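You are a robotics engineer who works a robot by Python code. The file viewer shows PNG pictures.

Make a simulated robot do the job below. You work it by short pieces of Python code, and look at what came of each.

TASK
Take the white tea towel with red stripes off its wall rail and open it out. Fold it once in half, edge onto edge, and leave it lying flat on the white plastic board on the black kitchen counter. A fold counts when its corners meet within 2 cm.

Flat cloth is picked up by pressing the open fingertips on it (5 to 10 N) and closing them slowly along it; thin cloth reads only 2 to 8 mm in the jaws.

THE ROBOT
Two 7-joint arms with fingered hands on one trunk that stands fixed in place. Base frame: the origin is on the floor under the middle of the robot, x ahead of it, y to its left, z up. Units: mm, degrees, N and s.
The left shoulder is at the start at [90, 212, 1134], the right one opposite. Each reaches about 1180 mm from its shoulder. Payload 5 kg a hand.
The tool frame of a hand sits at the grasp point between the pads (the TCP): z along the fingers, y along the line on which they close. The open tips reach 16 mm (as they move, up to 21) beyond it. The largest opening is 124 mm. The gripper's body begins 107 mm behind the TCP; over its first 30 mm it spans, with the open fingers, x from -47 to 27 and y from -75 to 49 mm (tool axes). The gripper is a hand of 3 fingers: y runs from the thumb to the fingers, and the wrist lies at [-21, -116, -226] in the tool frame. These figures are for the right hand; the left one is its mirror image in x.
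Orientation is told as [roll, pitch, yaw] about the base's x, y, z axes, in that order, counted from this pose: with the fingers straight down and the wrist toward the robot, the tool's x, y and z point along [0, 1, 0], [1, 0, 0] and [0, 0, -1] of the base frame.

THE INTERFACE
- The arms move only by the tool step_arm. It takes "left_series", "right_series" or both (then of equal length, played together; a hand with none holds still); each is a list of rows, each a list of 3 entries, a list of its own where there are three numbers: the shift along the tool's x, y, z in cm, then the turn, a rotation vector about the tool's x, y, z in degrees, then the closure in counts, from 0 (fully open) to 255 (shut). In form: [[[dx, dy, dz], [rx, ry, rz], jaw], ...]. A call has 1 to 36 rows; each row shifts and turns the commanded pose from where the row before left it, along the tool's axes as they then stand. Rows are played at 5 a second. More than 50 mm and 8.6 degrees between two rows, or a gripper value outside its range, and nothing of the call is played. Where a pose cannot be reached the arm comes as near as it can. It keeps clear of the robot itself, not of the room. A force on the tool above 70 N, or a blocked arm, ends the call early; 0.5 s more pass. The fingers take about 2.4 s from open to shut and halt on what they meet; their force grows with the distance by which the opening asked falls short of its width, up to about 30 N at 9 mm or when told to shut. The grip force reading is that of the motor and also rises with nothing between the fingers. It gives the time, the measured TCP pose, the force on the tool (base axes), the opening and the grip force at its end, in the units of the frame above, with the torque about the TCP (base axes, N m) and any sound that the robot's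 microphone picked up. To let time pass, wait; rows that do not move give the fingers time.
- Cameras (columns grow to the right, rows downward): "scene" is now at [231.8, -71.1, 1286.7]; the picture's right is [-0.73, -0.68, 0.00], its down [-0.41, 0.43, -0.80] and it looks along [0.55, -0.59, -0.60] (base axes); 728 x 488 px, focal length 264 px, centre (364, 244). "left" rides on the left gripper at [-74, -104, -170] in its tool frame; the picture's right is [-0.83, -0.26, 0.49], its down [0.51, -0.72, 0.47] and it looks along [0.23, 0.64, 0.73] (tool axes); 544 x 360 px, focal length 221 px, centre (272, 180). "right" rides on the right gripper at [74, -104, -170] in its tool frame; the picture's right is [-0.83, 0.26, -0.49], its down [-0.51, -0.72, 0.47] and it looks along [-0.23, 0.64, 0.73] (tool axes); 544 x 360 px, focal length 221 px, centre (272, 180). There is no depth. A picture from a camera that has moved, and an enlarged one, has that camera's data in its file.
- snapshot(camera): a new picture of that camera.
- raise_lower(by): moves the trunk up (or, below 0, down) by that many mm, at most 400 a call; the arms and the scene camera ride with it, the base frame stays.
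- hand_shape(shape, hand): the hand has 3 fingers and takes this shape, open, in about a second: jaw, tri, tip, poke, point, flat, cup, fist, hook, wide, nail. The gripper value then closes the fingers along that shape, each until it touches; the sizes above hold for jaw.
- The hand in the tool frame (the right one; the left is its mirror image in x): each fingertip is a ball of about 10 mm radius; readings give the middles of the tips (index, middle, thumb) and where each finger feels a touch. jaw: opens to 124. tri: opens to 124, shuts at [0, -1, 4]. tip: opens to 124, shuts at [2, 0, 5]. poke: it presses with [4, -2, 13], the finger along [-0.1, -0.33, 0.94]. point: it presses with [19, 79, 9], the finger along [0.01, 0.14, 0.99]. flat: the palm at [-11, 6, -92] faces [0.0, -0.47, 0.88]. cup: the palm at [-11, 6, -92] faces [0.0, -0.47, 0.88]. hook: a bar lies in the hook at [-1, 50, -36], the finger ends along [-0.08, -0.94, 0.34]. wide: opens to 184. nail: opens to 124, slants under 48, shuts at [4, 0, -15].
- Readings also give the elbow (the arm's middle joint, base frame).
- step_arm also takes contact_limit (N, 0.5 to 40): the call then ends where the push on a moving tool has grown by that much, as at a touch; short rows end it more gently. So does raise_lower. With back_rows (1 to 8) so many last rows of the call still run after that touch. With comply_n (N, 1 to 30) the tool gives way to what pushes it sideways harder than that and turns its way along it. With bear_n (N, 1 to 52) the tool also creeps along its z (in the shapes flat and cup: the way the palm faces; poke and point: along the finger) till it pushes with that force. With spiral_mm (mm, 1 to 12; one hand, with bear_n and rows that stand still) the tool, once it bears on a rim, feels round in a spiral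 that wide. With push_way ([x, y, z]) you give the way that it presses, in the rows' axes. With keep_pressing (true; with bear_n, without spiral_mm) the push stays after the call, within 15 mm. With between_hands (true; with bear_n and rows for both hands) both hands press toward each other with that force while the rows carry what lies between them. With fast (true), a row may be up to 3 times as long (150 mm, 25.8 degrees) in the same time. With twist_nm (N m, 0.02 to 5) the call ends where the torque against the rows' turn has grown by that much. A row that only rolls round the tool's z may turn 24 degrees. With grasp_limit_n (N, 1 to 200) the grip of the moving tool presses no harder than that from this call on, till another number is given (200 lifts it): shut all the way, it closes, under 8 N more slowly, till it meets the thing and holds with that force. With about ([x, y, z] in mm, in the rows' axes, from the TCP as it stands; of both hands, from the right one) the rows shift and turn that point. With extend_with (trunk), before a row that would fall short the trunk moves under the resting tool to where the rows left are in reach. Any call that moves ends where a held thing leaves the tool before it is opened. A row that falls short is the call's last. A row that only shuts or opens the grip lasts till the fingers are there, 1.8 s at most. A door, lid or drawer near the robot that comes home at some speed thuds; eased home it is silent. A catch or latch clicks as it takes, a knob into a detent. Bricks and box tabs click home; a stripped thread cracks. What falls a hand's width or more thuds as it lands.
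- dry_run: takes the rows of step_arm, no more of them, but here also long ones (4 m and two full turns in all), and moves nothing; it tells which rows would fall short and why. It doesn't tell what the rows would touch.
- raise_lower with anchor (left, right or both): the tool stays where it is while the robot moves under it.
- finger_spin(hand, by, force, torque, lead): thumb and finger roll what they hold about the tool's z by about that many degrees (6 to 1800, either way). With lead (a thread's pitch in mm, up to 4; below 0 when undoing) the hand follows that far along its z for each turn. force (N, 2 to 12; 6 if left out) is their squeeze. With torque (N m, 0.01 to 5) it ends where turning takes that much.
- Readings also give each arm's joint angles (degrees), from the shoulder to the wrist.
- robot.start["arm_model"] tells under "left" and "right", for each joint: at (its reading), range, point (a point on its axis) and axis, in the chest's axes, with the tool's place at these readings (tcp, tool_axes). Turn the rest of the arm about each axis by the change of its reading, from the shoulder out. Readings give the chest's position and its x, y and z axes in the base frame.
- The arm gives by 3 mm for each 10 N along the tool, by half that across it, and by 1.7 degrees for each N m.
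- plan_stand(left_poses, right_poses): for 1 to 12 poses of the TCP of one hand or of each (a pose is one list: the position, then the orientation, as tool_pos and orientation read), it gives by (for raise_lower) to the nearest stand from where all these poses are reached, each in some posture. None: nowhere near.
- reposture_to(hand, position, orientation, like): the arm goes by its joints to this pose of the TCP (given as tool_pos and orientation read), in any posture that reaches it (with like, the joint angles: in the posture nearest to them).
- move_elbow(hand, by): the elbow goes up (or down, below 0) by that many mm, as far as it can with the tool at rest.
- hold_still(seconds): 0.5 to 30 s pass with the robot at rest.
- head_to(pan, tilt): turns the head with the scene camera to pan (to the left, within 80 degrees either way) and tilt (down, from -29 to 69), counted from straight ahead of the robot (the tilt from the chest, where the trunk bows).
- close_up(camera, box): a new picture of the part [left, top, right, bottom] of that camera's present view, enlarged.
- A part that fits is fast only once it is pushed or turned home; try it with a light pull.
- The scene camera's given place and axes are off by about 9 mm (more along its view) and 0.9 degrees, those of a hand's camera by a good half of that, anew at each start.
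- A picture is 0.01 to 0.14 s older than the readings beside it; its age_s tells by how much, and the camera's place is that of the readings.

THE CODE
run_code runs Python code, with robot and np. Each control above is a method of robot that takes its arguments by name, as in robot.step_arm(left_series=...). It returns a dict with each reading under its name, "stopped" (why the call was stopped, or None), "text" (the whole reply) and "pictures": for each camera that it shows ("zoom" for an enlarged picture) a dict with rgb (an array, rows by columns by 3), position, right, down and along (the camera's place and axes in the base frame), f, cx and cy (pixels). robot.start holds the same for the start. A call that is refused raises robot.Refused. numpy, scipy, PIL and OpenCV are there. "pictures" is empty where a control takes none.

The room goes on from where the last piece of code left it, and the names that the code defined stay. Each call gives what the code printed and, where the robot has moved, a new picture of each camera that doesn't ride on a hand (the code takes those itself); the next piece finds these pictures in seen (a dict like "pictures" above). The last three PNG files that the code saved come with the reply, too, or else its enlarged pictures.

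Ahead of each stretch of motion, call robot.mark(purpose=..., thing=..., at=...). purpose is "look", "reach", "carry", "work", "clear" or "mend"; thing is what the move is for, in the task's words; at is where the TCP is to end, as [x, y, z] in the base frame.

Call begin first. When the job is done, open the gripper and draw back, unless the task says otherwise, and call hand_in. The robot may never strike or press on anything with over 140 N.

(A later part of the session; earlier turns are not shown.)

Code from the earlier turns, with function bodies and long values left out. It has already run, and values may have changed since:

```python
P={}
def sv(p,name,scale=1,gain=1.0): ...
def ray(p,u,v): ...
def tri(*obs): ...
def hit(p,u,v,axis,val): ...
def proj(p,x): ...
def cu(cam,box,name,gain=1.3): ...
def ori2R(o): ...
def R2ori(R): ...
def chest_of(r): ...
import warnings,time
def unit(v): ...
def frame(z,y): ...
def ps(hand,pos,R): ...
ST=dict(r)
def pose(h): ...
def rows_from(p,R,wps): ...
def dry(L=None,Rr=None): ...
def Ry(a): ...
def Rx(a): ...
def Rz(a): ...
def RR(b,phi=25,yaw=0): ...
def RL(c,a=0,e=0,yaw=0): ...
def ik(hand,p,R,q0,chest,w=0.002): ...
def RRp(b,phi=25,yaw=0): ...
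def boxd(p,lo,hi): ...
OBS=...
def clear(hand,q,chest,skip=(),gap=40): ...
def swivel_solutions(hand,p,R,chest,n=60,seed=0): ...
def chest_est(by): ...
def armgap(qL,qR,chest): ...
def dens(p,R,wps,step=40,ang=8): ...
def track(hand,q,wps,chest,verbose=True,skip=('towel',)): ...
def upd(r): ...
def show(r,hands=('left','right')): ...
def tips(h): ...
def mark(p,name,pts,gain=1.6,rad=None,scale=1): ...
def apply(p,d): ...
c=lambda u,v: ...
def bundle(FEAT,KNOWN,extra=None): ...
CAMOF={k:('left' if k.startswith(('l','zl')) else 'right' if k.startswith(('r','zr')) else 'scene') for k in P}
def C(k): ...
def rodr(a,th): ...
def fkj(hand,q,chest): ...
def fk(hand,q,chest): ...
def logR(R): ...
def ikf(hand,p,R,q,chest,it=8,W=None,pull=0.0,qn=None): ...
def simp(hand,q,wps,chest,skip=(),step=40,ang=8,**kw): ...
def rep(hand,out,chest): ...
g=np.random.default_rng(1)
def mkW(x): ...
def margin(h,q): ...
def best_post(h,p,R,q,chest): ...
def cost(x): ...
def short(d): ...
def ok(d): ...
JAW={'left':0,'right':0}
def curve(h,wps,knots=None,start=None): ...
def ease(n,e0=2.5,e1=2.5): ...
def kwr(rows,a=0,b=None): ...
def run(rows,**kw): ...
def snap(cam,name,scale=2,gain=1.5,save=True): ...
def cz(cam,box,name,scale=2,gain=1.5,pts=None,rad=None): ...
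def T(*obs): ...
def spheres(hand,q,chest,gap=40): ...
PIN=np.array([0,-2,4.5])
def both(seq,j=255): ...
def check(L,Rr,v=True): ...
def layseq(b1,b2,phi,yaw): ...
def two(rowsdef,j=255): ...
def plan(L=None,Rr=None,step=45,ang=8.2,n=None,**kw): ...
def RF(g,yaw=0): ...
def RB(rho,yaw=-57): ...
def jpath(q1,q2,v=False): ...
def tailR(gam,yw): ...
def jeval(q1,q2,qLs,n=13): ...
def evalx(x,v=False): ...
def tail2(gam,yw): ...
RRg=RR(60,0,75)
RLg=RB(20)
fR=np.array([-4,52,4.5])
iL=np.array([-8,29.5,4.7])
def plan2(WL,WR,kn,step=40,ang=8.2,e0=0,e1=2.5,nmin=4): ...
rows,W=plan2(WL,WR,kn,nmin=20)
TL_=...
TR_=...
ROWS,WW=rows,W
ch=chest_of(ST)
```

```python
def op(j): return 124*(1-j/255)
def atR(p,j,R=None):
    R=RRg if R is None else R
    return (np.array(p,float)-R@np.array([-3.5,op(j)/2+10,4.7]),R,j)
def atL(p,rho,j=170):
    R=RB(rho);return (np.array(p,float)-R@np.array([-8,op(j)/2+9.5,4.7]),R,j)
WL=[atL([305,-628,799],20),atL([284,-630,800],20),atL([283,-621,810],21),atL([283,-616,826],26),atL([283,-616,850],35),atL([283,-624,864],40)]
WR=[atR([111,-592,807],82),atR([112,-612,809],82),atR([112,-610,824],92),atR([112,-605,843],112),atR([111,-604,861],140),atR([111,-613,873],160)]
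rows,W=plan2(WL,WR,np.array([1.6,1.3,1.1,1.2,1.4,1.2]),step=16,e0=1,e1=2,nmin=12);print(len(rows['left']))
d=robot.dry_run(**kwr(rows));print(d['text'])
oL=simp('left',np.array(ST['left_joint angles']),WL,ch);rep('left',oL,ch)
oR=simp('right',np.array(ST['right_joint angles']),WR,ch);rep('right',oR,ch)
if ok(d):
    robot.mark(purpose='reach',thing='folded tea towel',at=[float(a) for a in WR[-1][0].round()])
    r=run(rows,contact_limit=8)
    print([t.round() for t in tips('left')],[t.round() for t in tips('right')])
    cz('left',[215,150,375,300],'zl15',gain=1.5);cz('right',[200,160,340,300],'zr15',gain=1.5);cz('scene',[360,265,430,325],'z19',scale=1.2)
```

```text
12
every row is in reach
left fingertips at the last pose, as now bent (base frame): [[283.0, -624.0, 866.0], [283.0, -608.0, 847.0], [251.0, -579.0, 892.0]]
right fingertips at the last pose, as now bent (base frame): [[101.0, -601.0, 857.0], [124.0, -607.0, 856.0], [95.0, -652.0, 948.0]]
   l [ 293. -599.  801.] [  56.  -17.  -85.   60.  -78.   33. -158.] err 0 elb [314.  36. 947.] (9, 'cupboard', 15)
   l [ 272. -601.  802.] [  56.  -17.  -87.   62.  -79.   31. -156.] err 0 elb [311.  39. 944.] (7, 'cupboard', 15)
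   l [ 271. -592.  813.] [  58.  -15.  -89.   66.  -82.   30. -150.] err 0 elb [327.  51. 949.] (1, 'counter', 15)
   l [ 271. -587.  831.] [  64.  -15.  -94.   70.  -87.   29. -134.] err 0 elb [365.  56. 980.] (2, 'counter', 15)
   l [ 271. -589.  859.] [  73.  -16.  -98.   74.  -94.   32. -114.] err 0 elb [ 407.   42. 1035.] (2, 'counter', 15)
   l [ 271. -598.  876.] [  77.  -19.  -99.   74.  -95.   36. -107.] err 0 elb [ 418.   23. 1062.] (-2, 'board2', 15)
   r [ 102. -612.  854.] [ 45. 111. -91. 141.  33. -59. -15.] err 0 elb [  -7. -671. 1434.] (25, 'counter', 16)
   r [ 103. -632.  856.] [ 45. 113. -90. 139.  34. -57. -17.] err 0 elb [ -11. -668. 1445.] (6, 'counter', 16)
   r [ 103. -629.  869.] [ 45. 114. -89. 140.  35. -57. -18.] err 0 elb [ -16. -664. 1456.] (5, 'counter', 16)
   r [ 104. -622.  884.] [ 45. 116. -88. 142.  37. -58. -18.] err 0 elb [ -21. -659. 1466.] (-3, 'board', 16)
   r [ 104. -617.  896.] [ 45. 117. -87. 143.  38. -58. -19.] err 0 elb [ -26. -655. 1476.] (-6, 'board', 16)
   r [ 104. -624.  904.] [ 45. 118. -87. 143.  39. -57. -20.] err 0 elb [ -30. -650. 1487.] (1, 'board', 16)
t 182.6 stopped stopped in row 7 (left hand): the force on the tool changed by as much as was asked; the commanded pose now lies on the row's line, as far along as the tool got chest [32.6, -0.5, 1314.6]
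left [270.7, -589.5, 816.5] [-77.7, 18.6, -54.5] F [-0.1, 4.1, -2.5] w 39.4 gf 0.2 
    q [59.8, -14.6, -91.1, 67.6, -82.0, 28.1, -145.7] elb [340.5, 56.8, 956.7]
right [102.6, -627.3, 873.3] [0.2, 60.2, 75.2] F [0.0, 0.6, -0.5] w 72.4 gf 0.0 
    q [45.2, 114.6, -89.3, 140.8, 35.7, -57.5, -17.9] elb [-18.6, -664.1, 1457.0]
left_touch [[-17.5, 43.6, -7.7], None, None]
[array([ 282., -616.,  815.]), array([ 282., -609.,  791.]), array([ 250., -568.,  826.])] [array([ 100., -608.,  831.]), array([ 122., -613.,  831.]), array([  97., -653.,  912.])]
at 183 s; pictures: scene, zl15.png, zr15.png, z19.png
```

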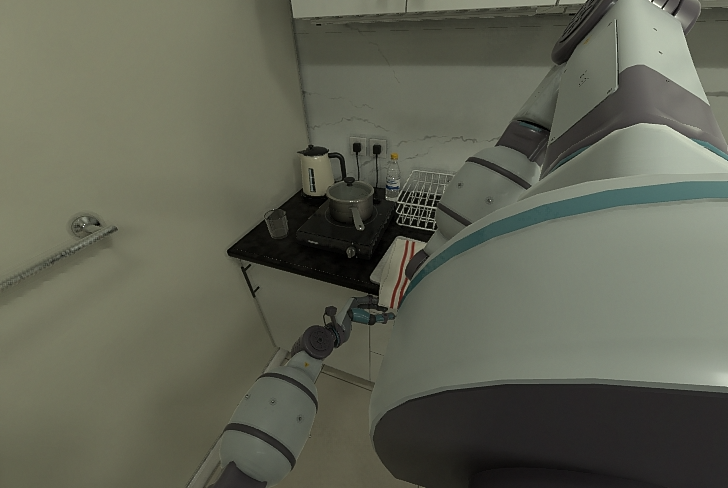

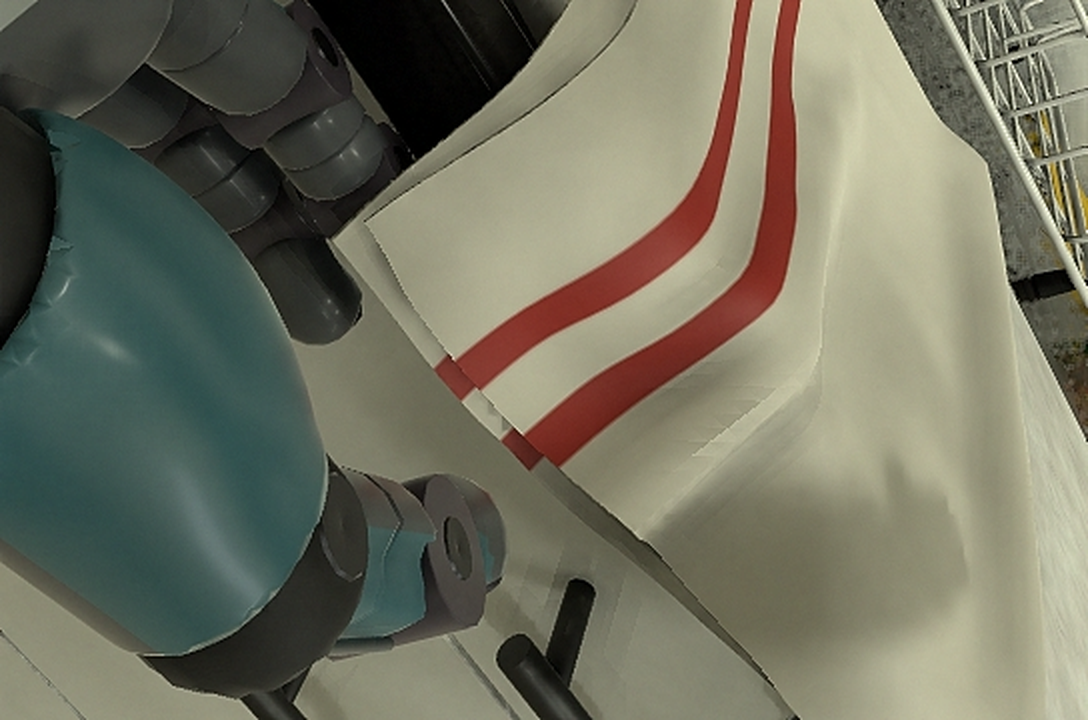

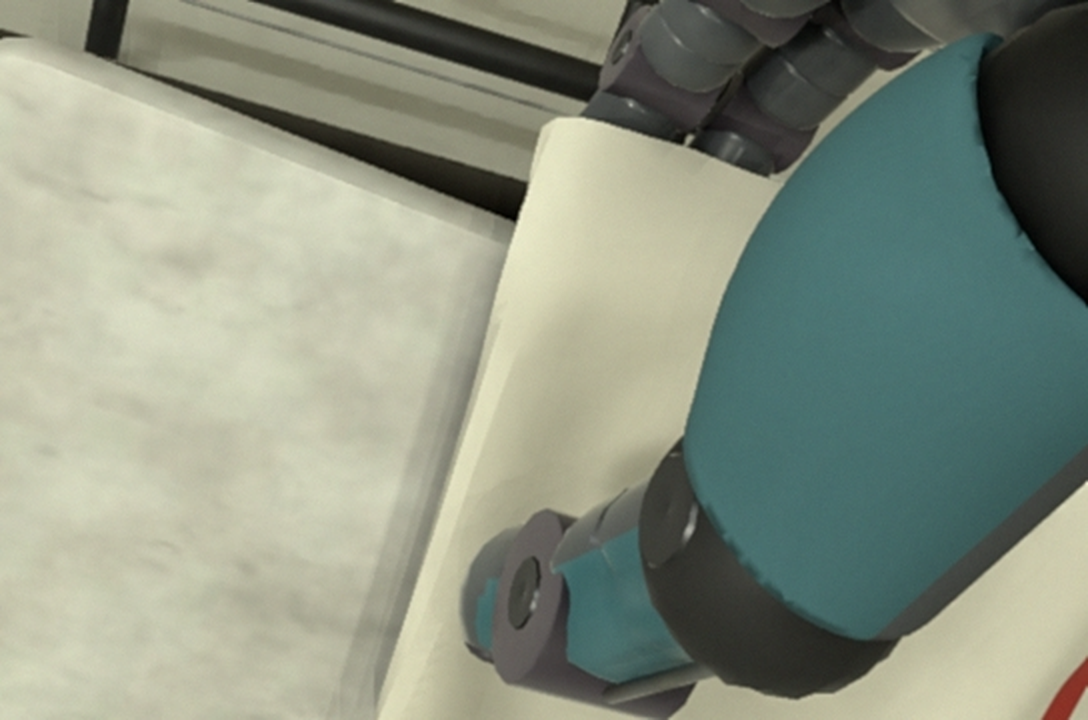

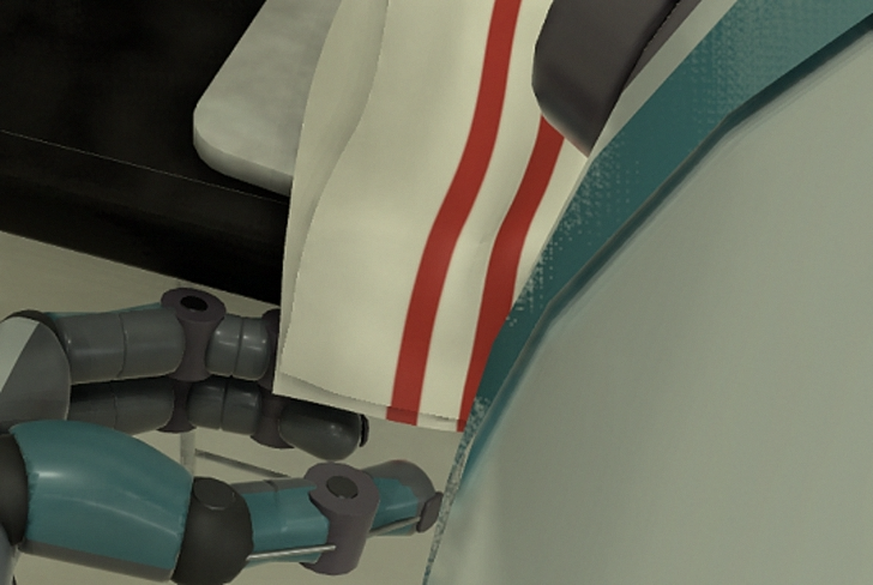

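```python
JAW['right']=103;JAW['left']=170
WL=[atL([283,-611,822],24),atL([283,-610,836],30),atL([283,-611,853],36),atL([283,-620,867],40)]
WR=[atR([112,-607,838],110),atR([111,-604,850],125),atR([111,-604,862],142),atR([111,-613,873],160)]
rows,W=plan2(WL,WR,np.array([0.8,1.2,1.2,1.2]),step=14,e0=1,e1=1.5,nmin=7);print(len(rows['left']))
d=robot.dry_run(**kwr(rows));print(short(d))
if ok(d):
    r=run(rows,contact_limit=8)
    print([t.round() for t in tips('left')],[t.round() for t in tips('right')])
    cz('left',[215,150,375,300],'zl15',gain=1.5);cz('right',[200,160,340,300],'zr15',gain=1.5);cz('scene',[360,255,430,315],'z19',scale=1.2)
```

```text
7
every row is in reach
t 185.9 stopped None chest [32.3, -0.6, 1314.8]
left [270.4, -594.4, 877.1] [-65.6, 31.9, -50.2] F [0.3, 0.0, -0.5] w 40.9 gf 0.0 
    q [72.0, -17.9, -93.4, 74.7, -100.8, 40.8, -108.5] elb [400.6, 32.9, 1031.9]
right [104.4, -622.7, 905.0] [-0.3, 59.9, 74.5] F [-0.6, 0.8, 0.3] w 46.8 gf 0.0 
    q [45.1, 118.6, -86.7, 143.5, 39.0, -57.1, -19.8] elb [-31.3, -648.4, 1488.7]
[array([ 283., -622.,  866.]), array([ 282., -606.,  847.]), array([ 250., -576.,  892.])] [array([  99., -608.,  874.]), array([ 122., -615.,  874.]), array([  99., -642.,  933.])]
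at 186 s; pictures: scene, zl15.png, zr15.png, z19.png
```

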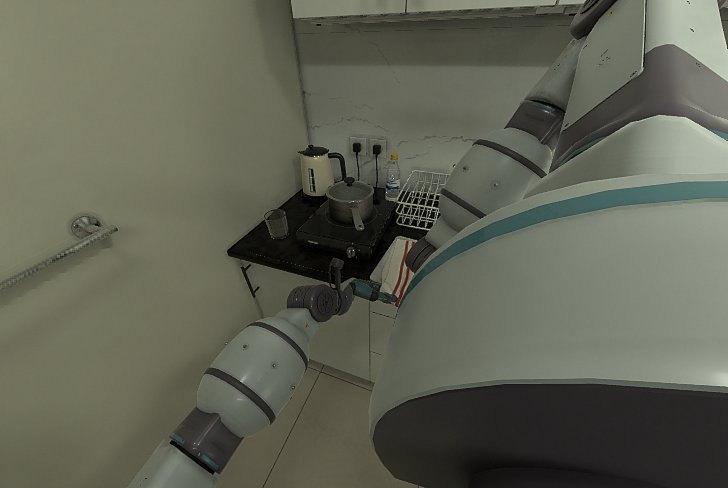

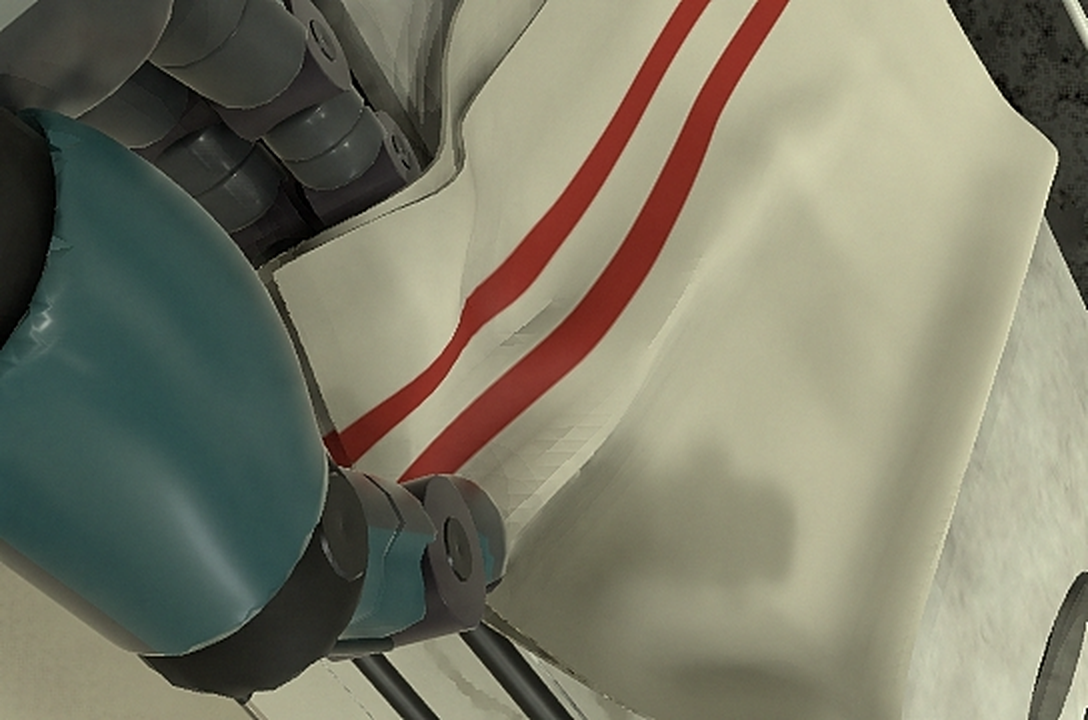

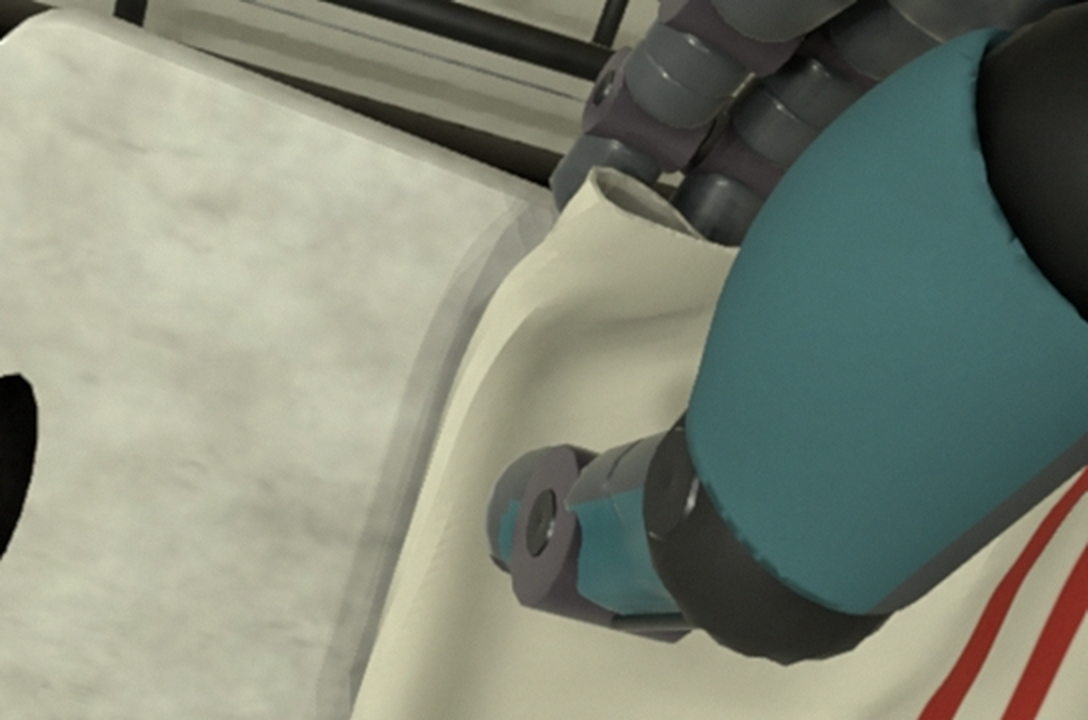

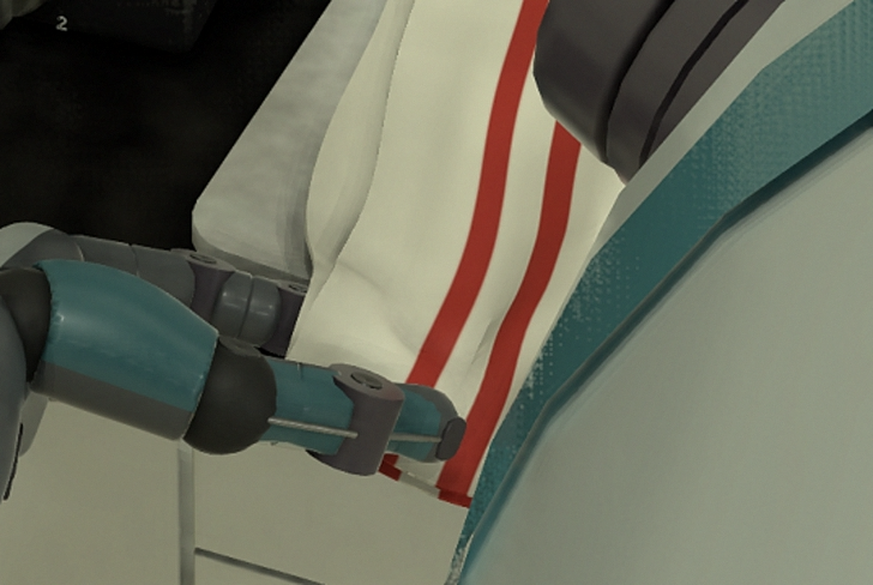

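```python
mark(C('zr15'),'zr15m.png',tips('right'),1.5,10,2)
snap('left','l15',gain=1.5)
print([proj(C('l15'),t).round() for t in tips('right')])
cz('left',[290,290,400,360],'zl15b',gain=1.5,pts=tips('right'),rad=10)
```

```text
[array([351., 324.]), array([344., 306.]), array([410., 312.])]
at 186 s; pictures: zr15m.png, l15.png, zl15b.png
```

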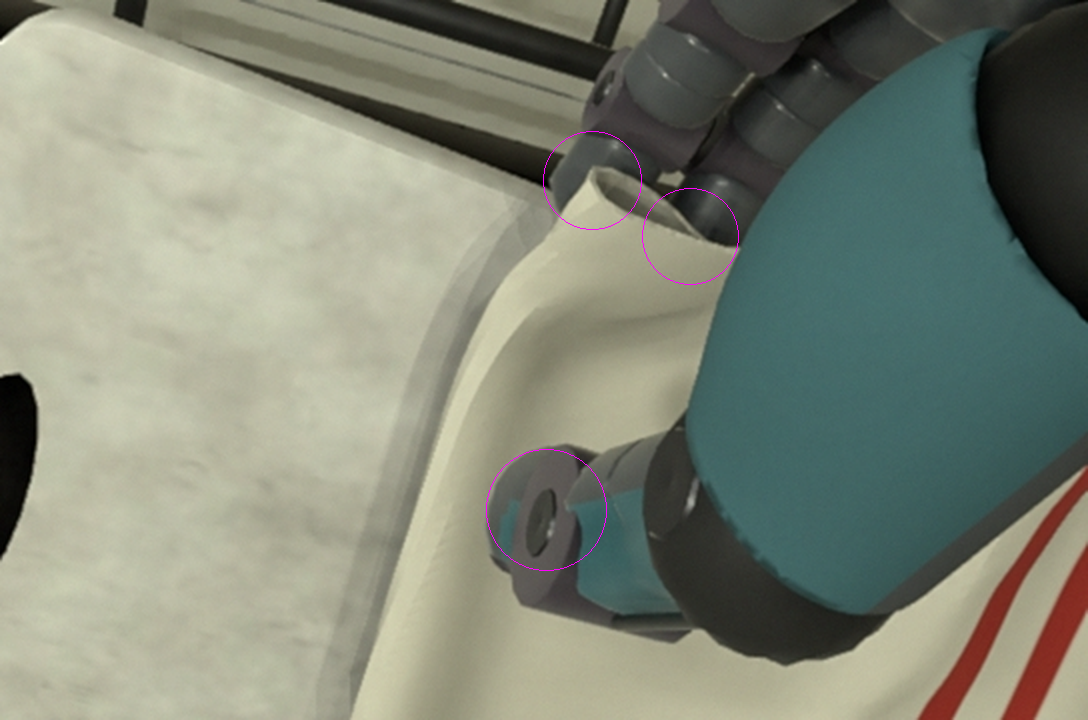

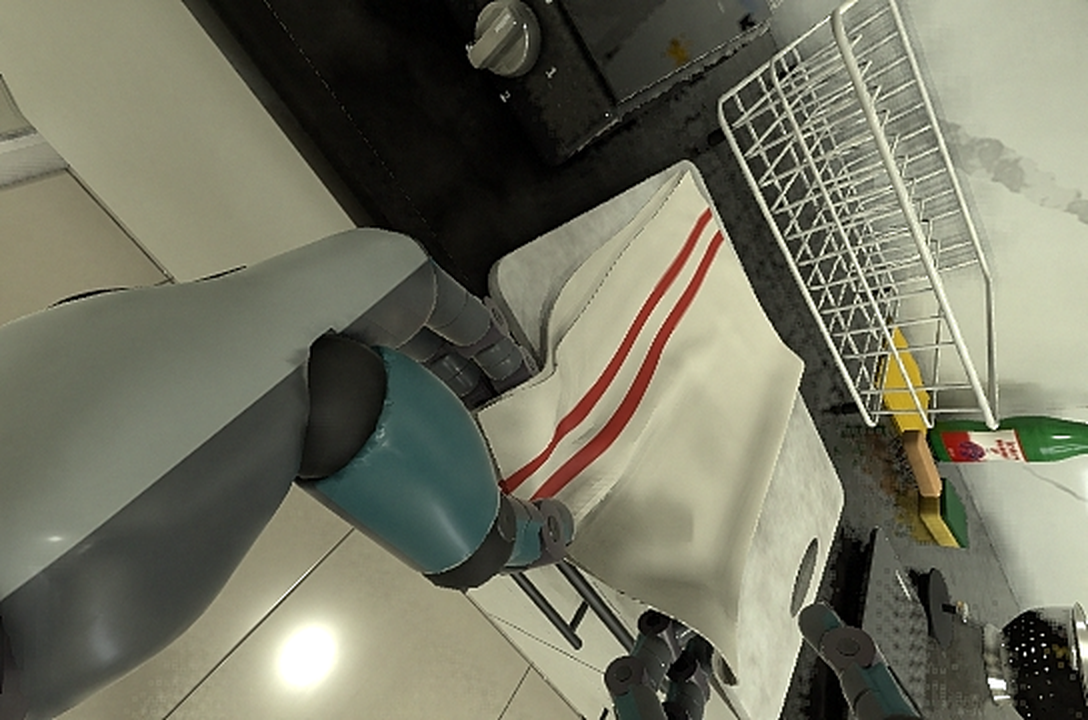

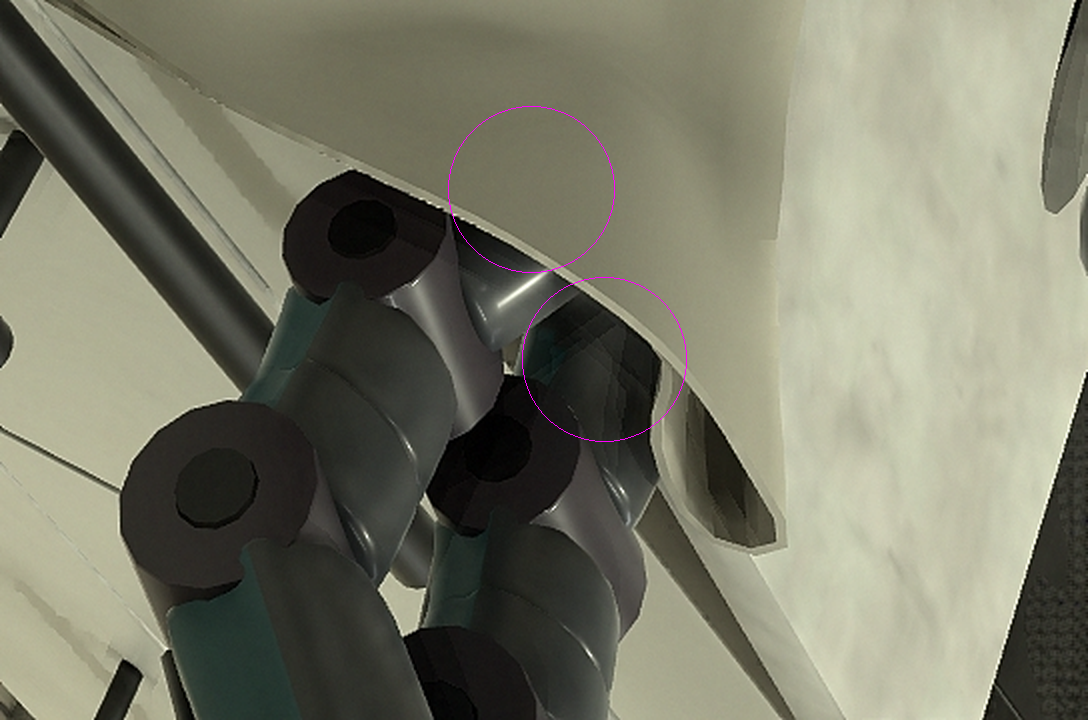

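```python
pR,RRc=pose('right')
def tool(x): return (RRc.T@(np.array(x)-pR)).round(1)
print(ST['right_fingertips'])
a=T(('zr15',591/2,172/2),('zl15b',772/2,550/2));print('apex',a,tool(a[0]))
# hem points: nearest approach between a ray of the right camera and the hem curve seen by the left camera
def curvehit(k1,pt,k2,poly):
    poly=np.array(poly,float);best=None
    for i in range(len(poly)-1):
        for s in np.linspace(0,1,15):
            uv=poly[i]+(poly[i+1]-poly[i])*s;x,e=T((k1,pt[0]/2,pt[1]/2),(k2,uv[0]/2,uv[1]/2))
            if best is None or e[0]<best[1][0]:best=(x,e)
    return best
top=[(340,160),(450,212),(560,272),(650,340),(700,395),(783,520)];low=[(660,370),(655,420),(665,480),(710,535),(755,553)]
for pt in [(610,200),(650,218),(700,238),(735,247)]:
    x,e=curvehit('zr15',pt,'zl15b',top);print('top',x,e,tool(x))
for pt in [(620,172),(650,188),(680,215)]:
    x,e=curvehit('zr15',pt,'zl15b',low);print('low',x,e,tool(x))
```

```text
[[9.3, 33.0, 5.0], [-15.2, 33.0, 4.7], [0.4, -34.4, 2.8]]
apex (array([  93.2, -597.2,  896.3]), [0.4, 0.4]) [ 17.5  18.3 -14.4]
top [ 104.8 -614.1  868.7] [0.0, 0.0] [ 2.  35.6 10.9]
top [ 110.  -608.2  884.3] [0.0, 0.0] [-1.5 25.7 -3. ]
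top [ 118.3 -604.9  892. ] [0.7, 0.7] [ -8.7  21.7 -11.5]
top [ 122.5 -600.8  899.6] [0.8, 0.8] [-11.7  17.7 -19.7]
low [ 100.7 -599.9  885.7] [0.0, 0.0] [ 9.6 27.2 -8.5]
low [ 106.8 -600.4  887.9] [0.0, 0.0] [  3.6  25.9 -10.6]
low [ 113.4 -602.7  890.9] [0.0, 0.0] [ -3.4  23.1 -11.7]
at 186 s; pictures: none, as the robot has not moved
```

```python
pL,RLc=pose('left')
WL=[(pL+RLc@np.array([0,19,0]),RLc,250)];WR=[(pR+RRc@np.array([0,22,1]),RRc,250)]
rows,W=plan(WL,WR,n=5,e0=0,e1=0)
for h in rows: rows[h].append([[0,0,0],[0,0,0],255])
d=robot.dry_run(**kwr(rows));print(short(d))
if ok(d):
    r=run(rows);print(ST['left_fingertips'],ST['right_fingertips'])
    print([t.round() for t in tips('left')],[t.round() for t in tips('right')])
    snap('left','l16',gain=1.5);cz('right',[200,160,340,300],'zr16',gain=1.5);cz('left',[290,290,400,360],'zl16b',gain=1.5)
```

```text
every row is in reach
t 188.1 stopped None chest [32.3, -0.4, 1314.8]
left [278.9, -605.1, 868.8] [-65.7, 31.9, -50.2] F [0.4, 0.9, -0.1] w 0.4 gf 30.2 
    q [71.3, -19.5, -92.9, 70.7, -98.8, 40.8, -112.2] elb [392.4, 16.3, 1028.9]
right [107.5, -613.0, 885.3] [-0.3, 59.9, 74.5] F [1.2, 0.1, 0.0] w 0.0 gf 26.1 
    q [44.8, 115.0, -87.4, 142.9, 36.8, -59.2, -17.1] elb [-19.3, -658.9, 1465.5]
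[[-4.1, 9.0, 4.3], [16.6, 5.1, 2.6], [2.5, -8.7, 2.0]] [[8.8, 6.3, 5.6], [-16.3, 4.3, 6.2], [-0.1, -13.3, 5.6]]
[array([ 280., -615.,  866.]), array([ 280., -599.,  852.]), array([ 273., -599.,  871.])] [array([  99., -612.,  877.]), array([ 122., -620.,  879.]), array([ 105., -624.,  894.])]
at 190 s; pictures: scene, l16.png, zr16.png, zl16b.png
```

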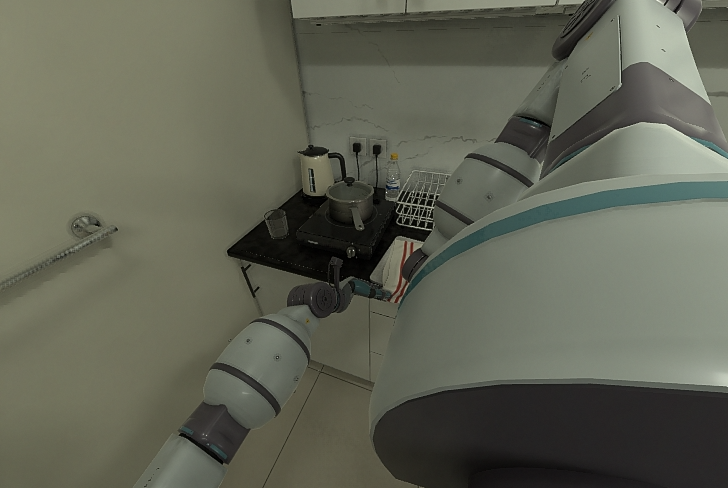

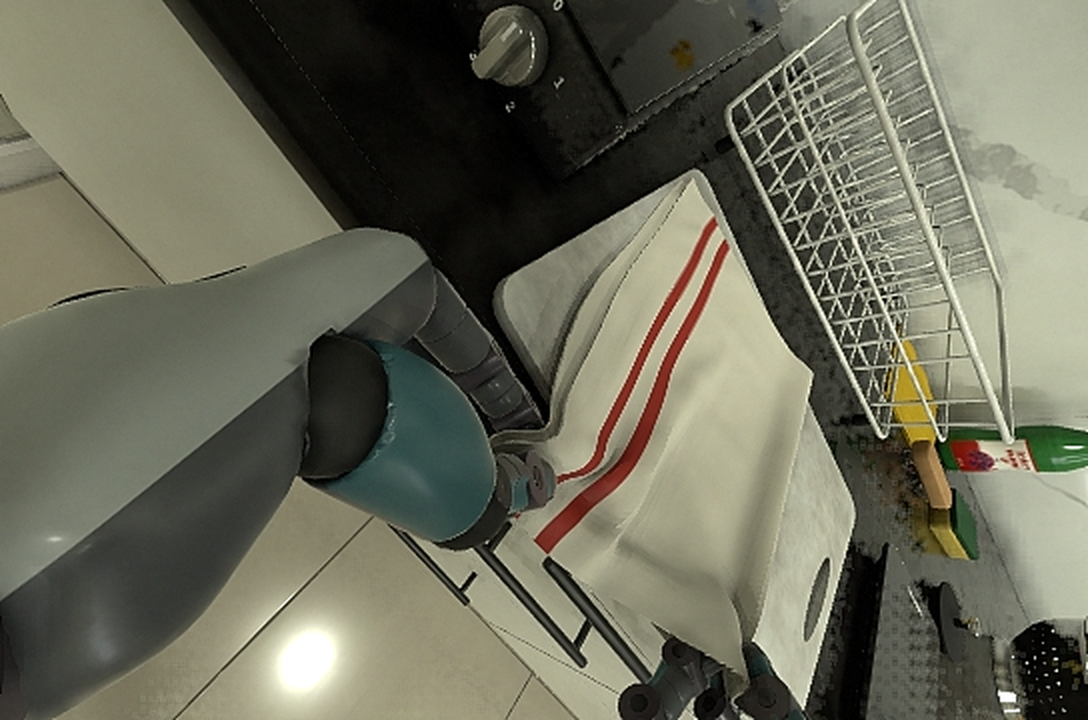

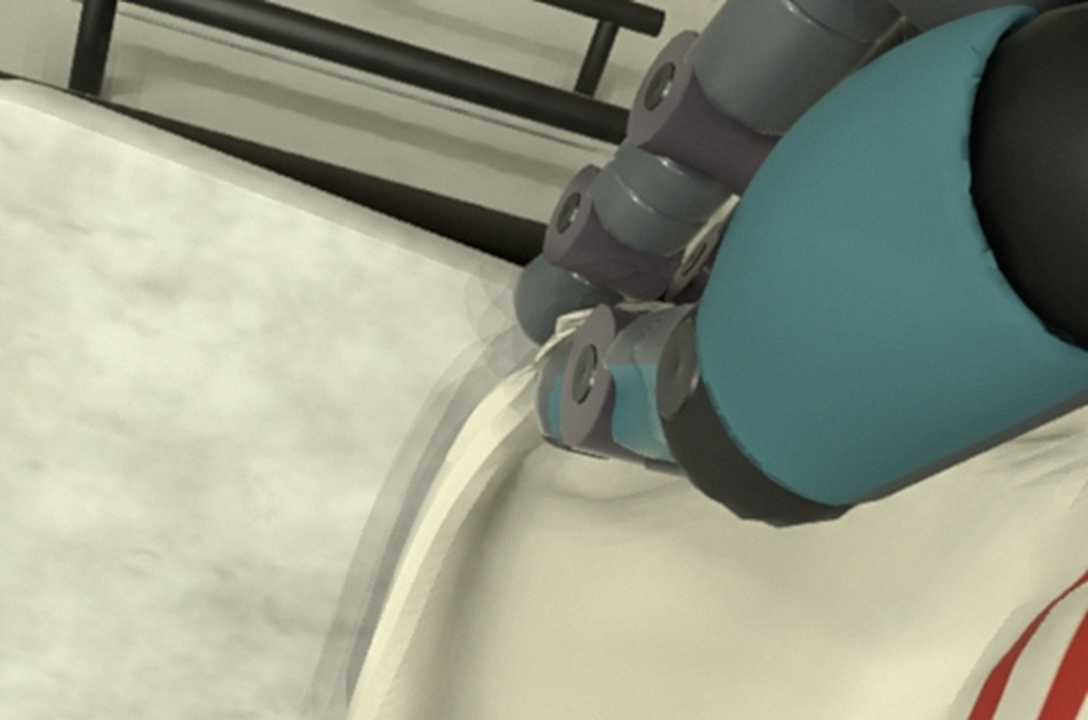

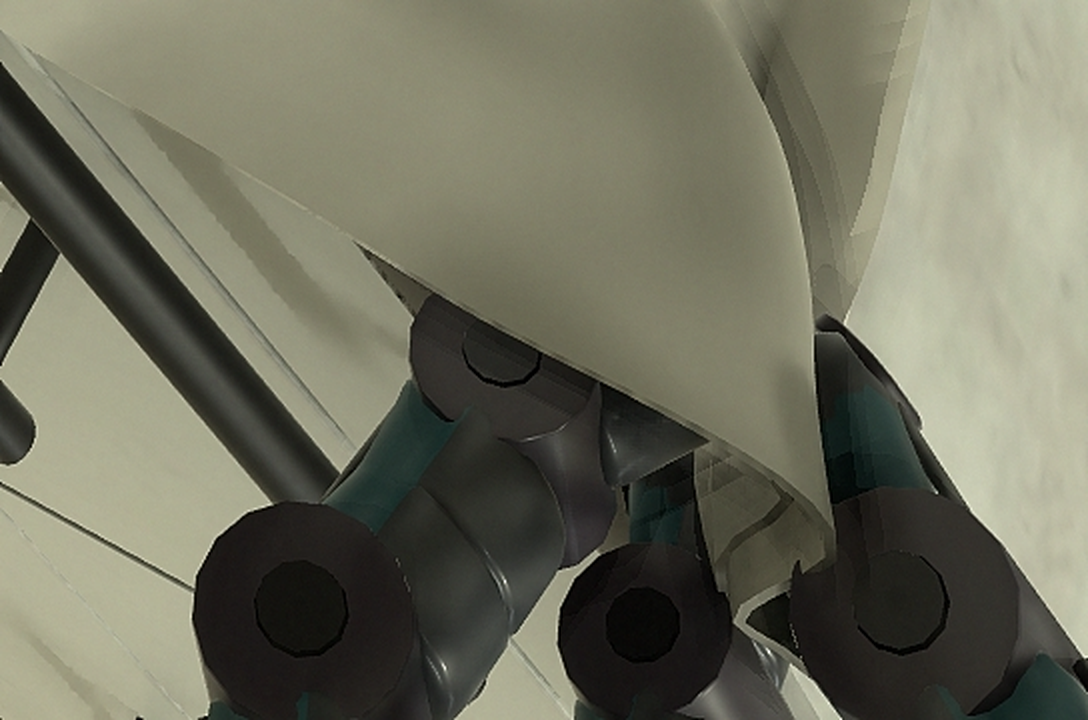

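```python
OBS['counter']=([-1500,-1300,819],[900,-626,850])
def RW(th,psi): return Rz(psi)@Rx(th)@RRg
def mk(p,R,j=255): return (np.array(p,float)-R@PIN,R,j)
LIFT_L=[mk([277,-612,930],Rz(-38)@RL(55,0,8)),mk([281,-630,1020],Rz(-22)@RL(100,-6,5)),mk([292,-655,1108],Rz(-8)@RL(145,-14)),mk([308,-672,1148],RL(168,-19)),mk([320,-678,1150],RL(174,-20))]
LIFT_R=[mk([102,-648,947],RW(20,8)),mk([119,-708,1034],RW(40,25)),mk([187,-802,1116],RW(52,52)),mk([263,-848,1156],RW(56,74)),mk([297,-860,1158],RW(57,81))]
LAY_L=[mk([298,-676,1130],RL(172,-19)),mk([252,-672,1090],RL(170,-16)),mk([160,-662,1000],RL(165,-10)),mk([85,-654,928],RL(158,-5,4)),mk([42,-650,892],RL(150,-3,8))]
LAY_R=[mk([274,-858,1137],RW(55,81)),mk([227,-854,1096],RW(52,81)),mk([133,-844,1005],RW(42,81)),mk([57,-836,930],RW(30,81)),mk([13,-832,889],RW(22,81))]
check(LIFT_L+LAY_L,LIFT_R+LAY_R)
rows,W=plan(LIFT_L,LIFT_R,step=32,ang=8,e0=2,e1=4);print(len(rows['left']))
print([round(np.linalg.norm(a[0]+a[1]@PIN-b[0]-b[1]@PIN)) for a,b in zip(W['left'],W['right'])])
print(short(dry(W['left']+LAY_L,W['right']+LAY_R)))
```

```text
l [ 280. -609.  928.] [  57.  -13.  -85.   87. -134.   37.  -50.] err 0 elb [325.  72. 940.] (10, 'board2', 15)
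   l [ 282. -626. 1018.] [  54.  -21.  -73.   89. -125.   63.  -16.] err 0 elb [299.   9. 950.] (56, 'board2', 18)
   l [ 290. -651. 1106.] [  58.  -23.  -72.   88. -107.   50.   22.] err 0 elb [324.  -7. 979.] (96, 'pothandle', 15)
   l [ 305. -668. 1147.] [  65.  -23.  -76.   90. -115.   31.   58.] err 0 elb [ 355.   -8. 1008.] (114, 'pothandle', 15)
   l [ 317. -674. 1150.] [  67.  -23.  -77.   88. -111.   27.   63.] err 0 elb [ 367.   -8. 1021.] (126, 'pothandle', 15)
   l [ 295. -672. 1130.] [  66.  -22.  -80.   89. -113.   27.   62.] err 0 elb [ 361.   -4. 1012.] (121, 'pothandle', 14)
   l [ 249. -668. 1089.] [  64.  -22.  -84.   90. -112.   25.   59.] err 0 elb [351.   2. 997.] (122, 'pothandle', 14)
   l [ 157. -658.  999.] [  60.  -21.  -95.   90. -111.   21.   51.] err 0 elb [329.  10. 973.] (110, 'board', 18)
   l [  83. -650.  927.] [  55.  -22. -101.   89. -123.   26.   55.] err 0 elb [294.   2. 951.] (40, 'board', 18)
   l [  40. -646.  891.] [  50.  -23. -104.   89. -138.   34.   60.] err 0 elb [256.  -8. 933.] (7, 'board', 15)
   r [ 103. -644.  949.] [ 30. 134. -78. 137.  84. -25. -69.] err 0 elb [   5. -581. 1611.] (24, 'board', 16)
   r [ 119. -704. 1037.] [  45.  137.  -75.  120.  128.  -58. -131.] err 0 elb [ -78. -566. 1604.] (88, 'board', 16)
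   r [ 186. -799. 1120.] [  41.  129.  -60.  100.  126.  -87. -158.] err 0 elb [ -30. -602. 1575.] (141, 'cabinet', 8)
   r [ 261. -846. 1160.] [  43.  119.  -46.   91.  109. -105. -172.] err 0 elb [  -8. -644. 1509.] (111, 'cabinet', 10)
   r [ 295. -858. 1162.] [  54.  110.  -44.   90.   97. -115. -172.] err 18 elb [  -4. -671. 1438.] (122, 'cabinet', 10)
   r [ 272. -856. 1141.] [  69.  110.  -57.   93.   93. -115. -172.] err 14 elb [ -36. -672. 1410.] (133, 'cabinet', 10)
   r [ 225. -852. 1100.] [  90.  113.  -76.   99.   87. -114. -172.] err 18 elb [ -89. -667. 1367.] (125, 'rack', 15)
   r [ 130. -842. 1009.] [  90.  126.  -91.  109.   86.  -89. -172.] err 23 elb [-187. -620. 1393.] (89, 'rack', 15)
   r [  53. -834.  933.] [  77.  133. -104.  114.   85.  -53. -172.] err 31 elb [-208. -584. 1465.] (37, 'board', 16)
   r [   9. -830.  891.] [  49.  127. -109.  113.   93.  -13. -172.] err 41 elb [ -84. -614. 1532.] (-13, 'board', 16)
[(112, 14, 12), (124, 16, 16), (115, 16, 16), (117, 16, 18), (109, 16, 18), (112, 16, 18), (113, 16, 18), (111, 16, 12), (99, 16, 12), (91, 16, 12)]
every row is in reach
26
[170, 172, 173, 175, 176, 178, 179, 180, 181, 181, 181, 180, 180, 180, 180, 180, 180, 180, 180, 181, 181, 181, 181, 182, 183, 184]
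every row is in reach
at 191 s; pictures: scene
```

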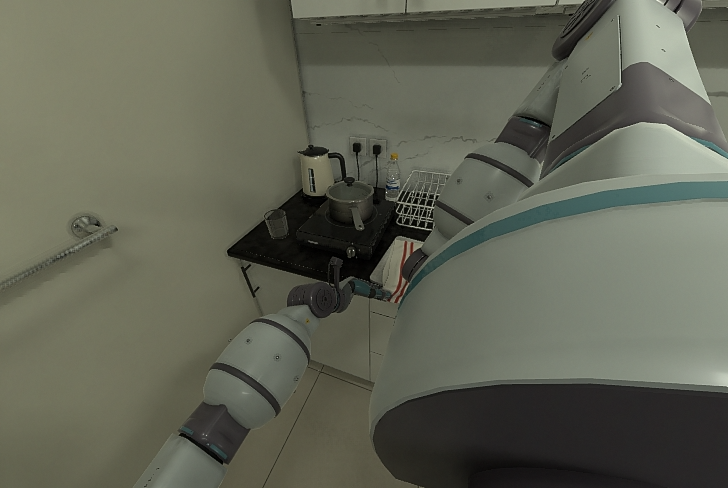

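```python
qR=np.array(ST['right_joint angles'])
def liftR(t1,t2,t3,t4,p1=8,p2=25):
    return [mk([102,-652,947],RW(t1,p1)),mk([119,-708,1034],RW(t2,p2)),mk([187,-802,1116],RW(t3,55)),mk([263,-848,1156],RW(t4,76)),mk([297,-860,1158],RW(t4+2,81))]
for ts in [(10,22,35,45,8,25),(8,18,30,42,15,35),(12,25,38,48,20,40),(15,30,42,50,25,45),(10,20,30,40,22,45)]:
    LR=liftR(*ts);t4=ts[3]
    LAY_R=[mk([274,-858,1137],RW(t4+2,81)),mk([227,-854,1096],RW(t4,81)),mk([133,-844,1005],RW(t4-5,81)),mk([57,-836,930],RW(32,81)),mk([13,-832,889],RW(25,81))]
    rows,W=plan(LIFT_L,LR,step=32,ang=8,e0=2,e1=4)
    o=simp('right',qR,W['right']+LAY_R,ch);k=[a for a in o if a['last']]
    print(ts,k[-6]['q'].round(),k[-1]['q'].round(),round(max(a['e'] for a in o)),np.min([margin('right',a['q']) for a in o],0).round(),np.abs(np.diff([a['q'] for a in k[:-5]],axis=0)).max().round(),short(dry(W['left']+LAY_L,W['right']+LAY_R))[:90])
```

```text
(10, 22, 35, 45, 8, 25) [  81.  109.  -60.   94.   91. -115. -172.] [  65.  131. -112.  113.   86.  -29. -172.] 38 [75.  3. 35.  1. 40.  0.  0.] 22.0 every row is in reach
(8, 18, 30, 42, 15, 35) [  86.  110.  -64.   95.   90. -114. -172.] [  69.  133. -113.  113.   84.  -32. -172.] 34 [73.  0. 34.  0. 40.  1.  0.] 29.0 right hand would fall short: row 25, 26, 27, 28, 29, 30, 31 (row 25: joint 7 at its end (1
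(12, 25, 38, 48, 20, 40) [ 15. 136. -47.  91. -49.  76. -10.] [  45.  128. -106.  110.  -60.   17.  -19.] 1 [ 70.   0.  41.   0.  99.  39. 102.] 69.0 every row is in reach
(15, 30, 42, 50, 25, 45) [  9. 139. -48.  90. -43.  74. -13.] [  41.  127. -104.  110.  -54.   15.  -25.] 0 [64.  0. 43.  1. 98. 41. 99.] 60.0 every row is in reach
(10, 20, 30, 40, 22, 45) [ 28. 133. -50.  95. -55.  75.  -5.] [  51.  129. -107.  110.  -69.   21.  -13.] 5 [ 77.   0.  40.   0.  95.  40. 106.] 77.0 every row is in reach
at 191 s; pictures: scene
```

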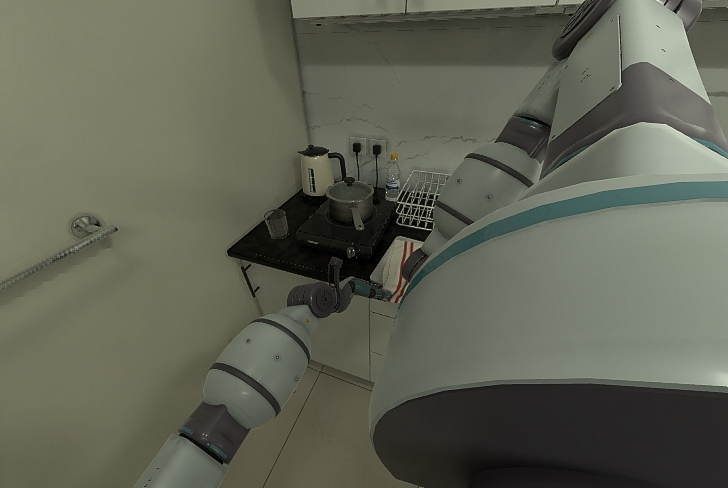

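```python
def liftR(x):
    return [mk([102+x[8],-650,947],RW(x[0],x[4])),mk([119+x[8],-708-x[8]*0.9,1034],RW(x[1],x[5])),mk([187,-802,1116],RW(x[2],x[6])),mk([263,-848,1156],RW(x[3],x[7])),mk([297,-860,1158],RW(55,81))]
LAY_R=[mk([274,-858,1137],RW(55,81)),mk([227,-854,1096],RW(52,81)),mk([133,-844,1005],RW(45,81)),mk([57,-836,930],RW(34,81)),mk([13,-832,889],RW(27,81))]
def cst(x,v=False):
    rows,W=plan(LIFT_L,liftR(x),step=32,ang=8,e0=2,e1=4,n=24)
    o=simp('right',qR,W['right'],ch);Q=np.array([qR]+[a['q'] for a in o]);dq=np.abs(np.diff(Q,axis=0))
    mg=np.min([margin('right',q) for q in Q[3:]],0)
    c=dq.max()+0.002*(dq**2).sum()+5*max(a['e'] for a in o)+np.maximum(0,[5,3,5,2,15,10,15]-mg).sum()+len(o)*0.5+0.1*np.abs(x[4:8]-[5,20,55,76]).sum()
    if v:print(round(c),x.round(),dq.max().round(),mg.round(),Q[-1].round(),len(o),short(dry(W['left']+LAY_L,W['right']+LAY_R))[:80])
    return c
out=[]
for seed in ([15,30,42,50,25,45,60,76,0],[25,40,50,54,25,50,70,80,0]):
    x=np.array(seed,float);best=cst(x);t0=time.time()
    while time.time()-t0<40:
        y=x+g.normal(size=9)*6*(g.random(9)<0.4);y[8]=np.clip(y[8],0,25);cy=cst(y)
        if cy<best:x,best=y,cy
    cst(x,True);out.append((best,x))
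```

```text
Traceback (most recent call last):
  File "code75", line 17, in <module>
    cst(x,True);out.append((best,x))
    ~~~^^^^^^^^
  File "code75", line 9, in cst
    if v:print(round(c),x.round(),dq.max().round(),mg.round(),Q[-1].round(),len(o),short(dry(W['left']+LAY_L,W['right']+LAY_R))[:80])
                                                                                         ~~~^^^^^^^^^^^^^^^^^^^^^^^^^^^^^^^^^^
  File "code11", line 14, in dry
    return robot.dry_run(**kw)
           ~~~~~~~~~~~~~^^^^^^
Refused: the rows must be a list of 1 to 36 entries
at 191 s; pictures: none, as the robot has not moved
```

```python
def thin(w,n=30):
    idx=np.unique(np.linspace(0,len(w)-1,min(n,len(w))).round().astype(int));return [w[i] for i in idx]
def cst(x,v=False):
    rows,W=plan(LIFT_L,liftR(x),step=32,ang=8,e0=2,e1=4,n=24)
    o=simp('right',qR,W['right'],ch);Q=np.array([qR]+[a['q'] for a in o]);dq=np.abs(np.diff(Q,axis=0))
    mg=np.min([margin('right',q) for q in Q[3:]],0)
    c=dq.max()+0.002*(dq**2).sum()+5*max(a['e'] for a in o)+np.maximum(0,[5,3,5,2,15,10,15]-mg).sum()+len(o)*1.5+0.1*np.abs(x[4:8]-[5,20,55,76]).sum()
    if v:print(round(c),x.round(),dq.max().round(),mg.round(),Q[-1].round(),len(o),short(dry(thin(W['left'])+LAY_L,thin(W['right'])+LAY_R))[:80])
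    return c
cst(x,True);out=[]
for seed in (x,[25,40,50,54,25,50,70,80,0]):
    x=np.array(seed,float);best=cst(x);t0=time.time()
    while time.time()-t0<40:
        y=x+g.normal(size=9)*6*(g.random(9)<0.4);y[8]=np.clip(y[8],0,25);cy=cst(y)
        if cy<best:x,best=y,cy
    cst(x,True);out.append((best,x))
```

```text
93 [21. 42. 58. 51. 26. 24. 78. 78.  0.] 22.0 [56.  0. 61.  1. 88. 44. 95.] [ -1. 144. -51.  89. -34.  71. -21.] 33 every row is in reach
89 [21. 42. 58. 51. 26. 23. 68. 80.  1.] 25.0 [54.  0. 61.  1. 87. 44. 94.] [ -2. 145. -52.  89. -32.  71. -22.] 28 every row is in reach
86 [27. 36. 56. 55. 39. 20. 56. 75.  0.] 21.0 [49.  0. 61.  1. 85. 44. 84.] [ -2. 144. -52.  89. -33.  71. -21.] 30 every row is in reach
at 191 s; pictures: scene
```

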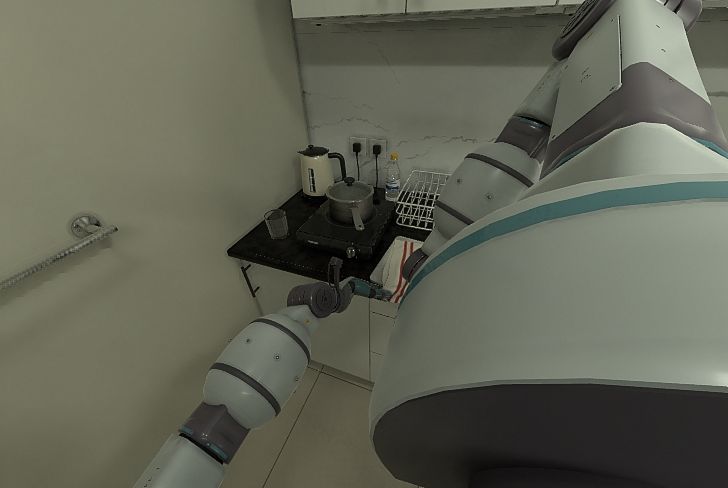

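```python
import inspect
print(PIN)
print(pose('left'),pose('right'))
print(len(LIFT_L),len(LAY_L),len(LAY_R))
for w in LIFT_L: print(np.round(w[0],1),np.round(R2ori(w[1]),1),w[2])
x=np.array([21,42,58,51,26,23,68,80,1.])
for w in liftR(x): print(np.round(w[0],1),np.round(R2ori(w[1]),1),w[2])
for a,b in zip(LAY_L,LAY_R): print(np.round(a[0],1),np.round(R2ori(a[1]),1),a[2],'|',np.round(b[0],1),np.round(R2ori(b[1]),1),b[2])
```

```text
[ 0.  -2.   4.5]
(array([ 278.9, -605.1,  868.8]), array([[ 0.00786979,  0.54343501, -0.83941435],
       [ 0.63343537, -0.65225096, -0.41632717],
       [-0.77375558, -0.52843833, -0.34936404]])) (array([ 107.5, -613. ,  885.3]), array([[-0.96482781,  0.13402291, -0.22615296],
       [ 0.26286956,  0.48327102, -0.83507408],
       [-0.00262589, -0.86515142, -0.50150386]]))
5 5 5
[ 280.2 -608.9  928. ] [-98.  55. -38.] 255
[ 281.9 -625.8 1017.6] [ 116.9   78.8 -169.5] 255
[ 290.1 -650.8 1106.3] [  99.6   33.8 -171.1] 255
[ 304.7 -668.4 1147.3] [  94.    11.3 -160.6] 255
[ 316.6 -674.5 1149.6] [  92.1    5.6 -159.9] 255
[ 102.3 -645.6  949.2] [  6.9  39.5 106.4] 255
[ 119.9 -705.5 1037.6] [ 10.5  18.7 105.1] 255
[ 185.6 -800.1 1120.3] [ 12.7   2.8 150.6] 255
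[ 260.7 -846.3 1160. ] [ 11.8   9.8 162.5] 255
[ 294.9 -858.4 1162.2] [ 12.3   5.8 163.5] 255
[ 294.7 -672.4 1129.5] [  92.6    7.6 -160.8] 255 | [ 271.9 -856.4 1141.2] [ 12.3   5.8 163.5] 255
[ 248.9 -668.2 1089.5] [  92.8    9.6 -163.8] 255 | [ 224.7 -852.4 1100. ] [ 11.9   8.8 163.5] 255
[ 157.3 -657.9  999.3] [  92.7   14.8 -169.7] 255 | [ 130.3 -842.3 1008.7] [ 11.   15.7 163.3] 255
[  82.7 -649.7  927.4] [  88.    22.3 -174.6] 255 | [  53.6 -834.2  933.1] [  9.3  26.6 162.7] 255
[  39.8 -645.7  891.4] [  83.7   30.4 -176.6] 255 | [   9.3 -830.1  891.6] [  8.1  33.5 162.1] 255
at 191 s; pictures: none, as the robot has not moved
```

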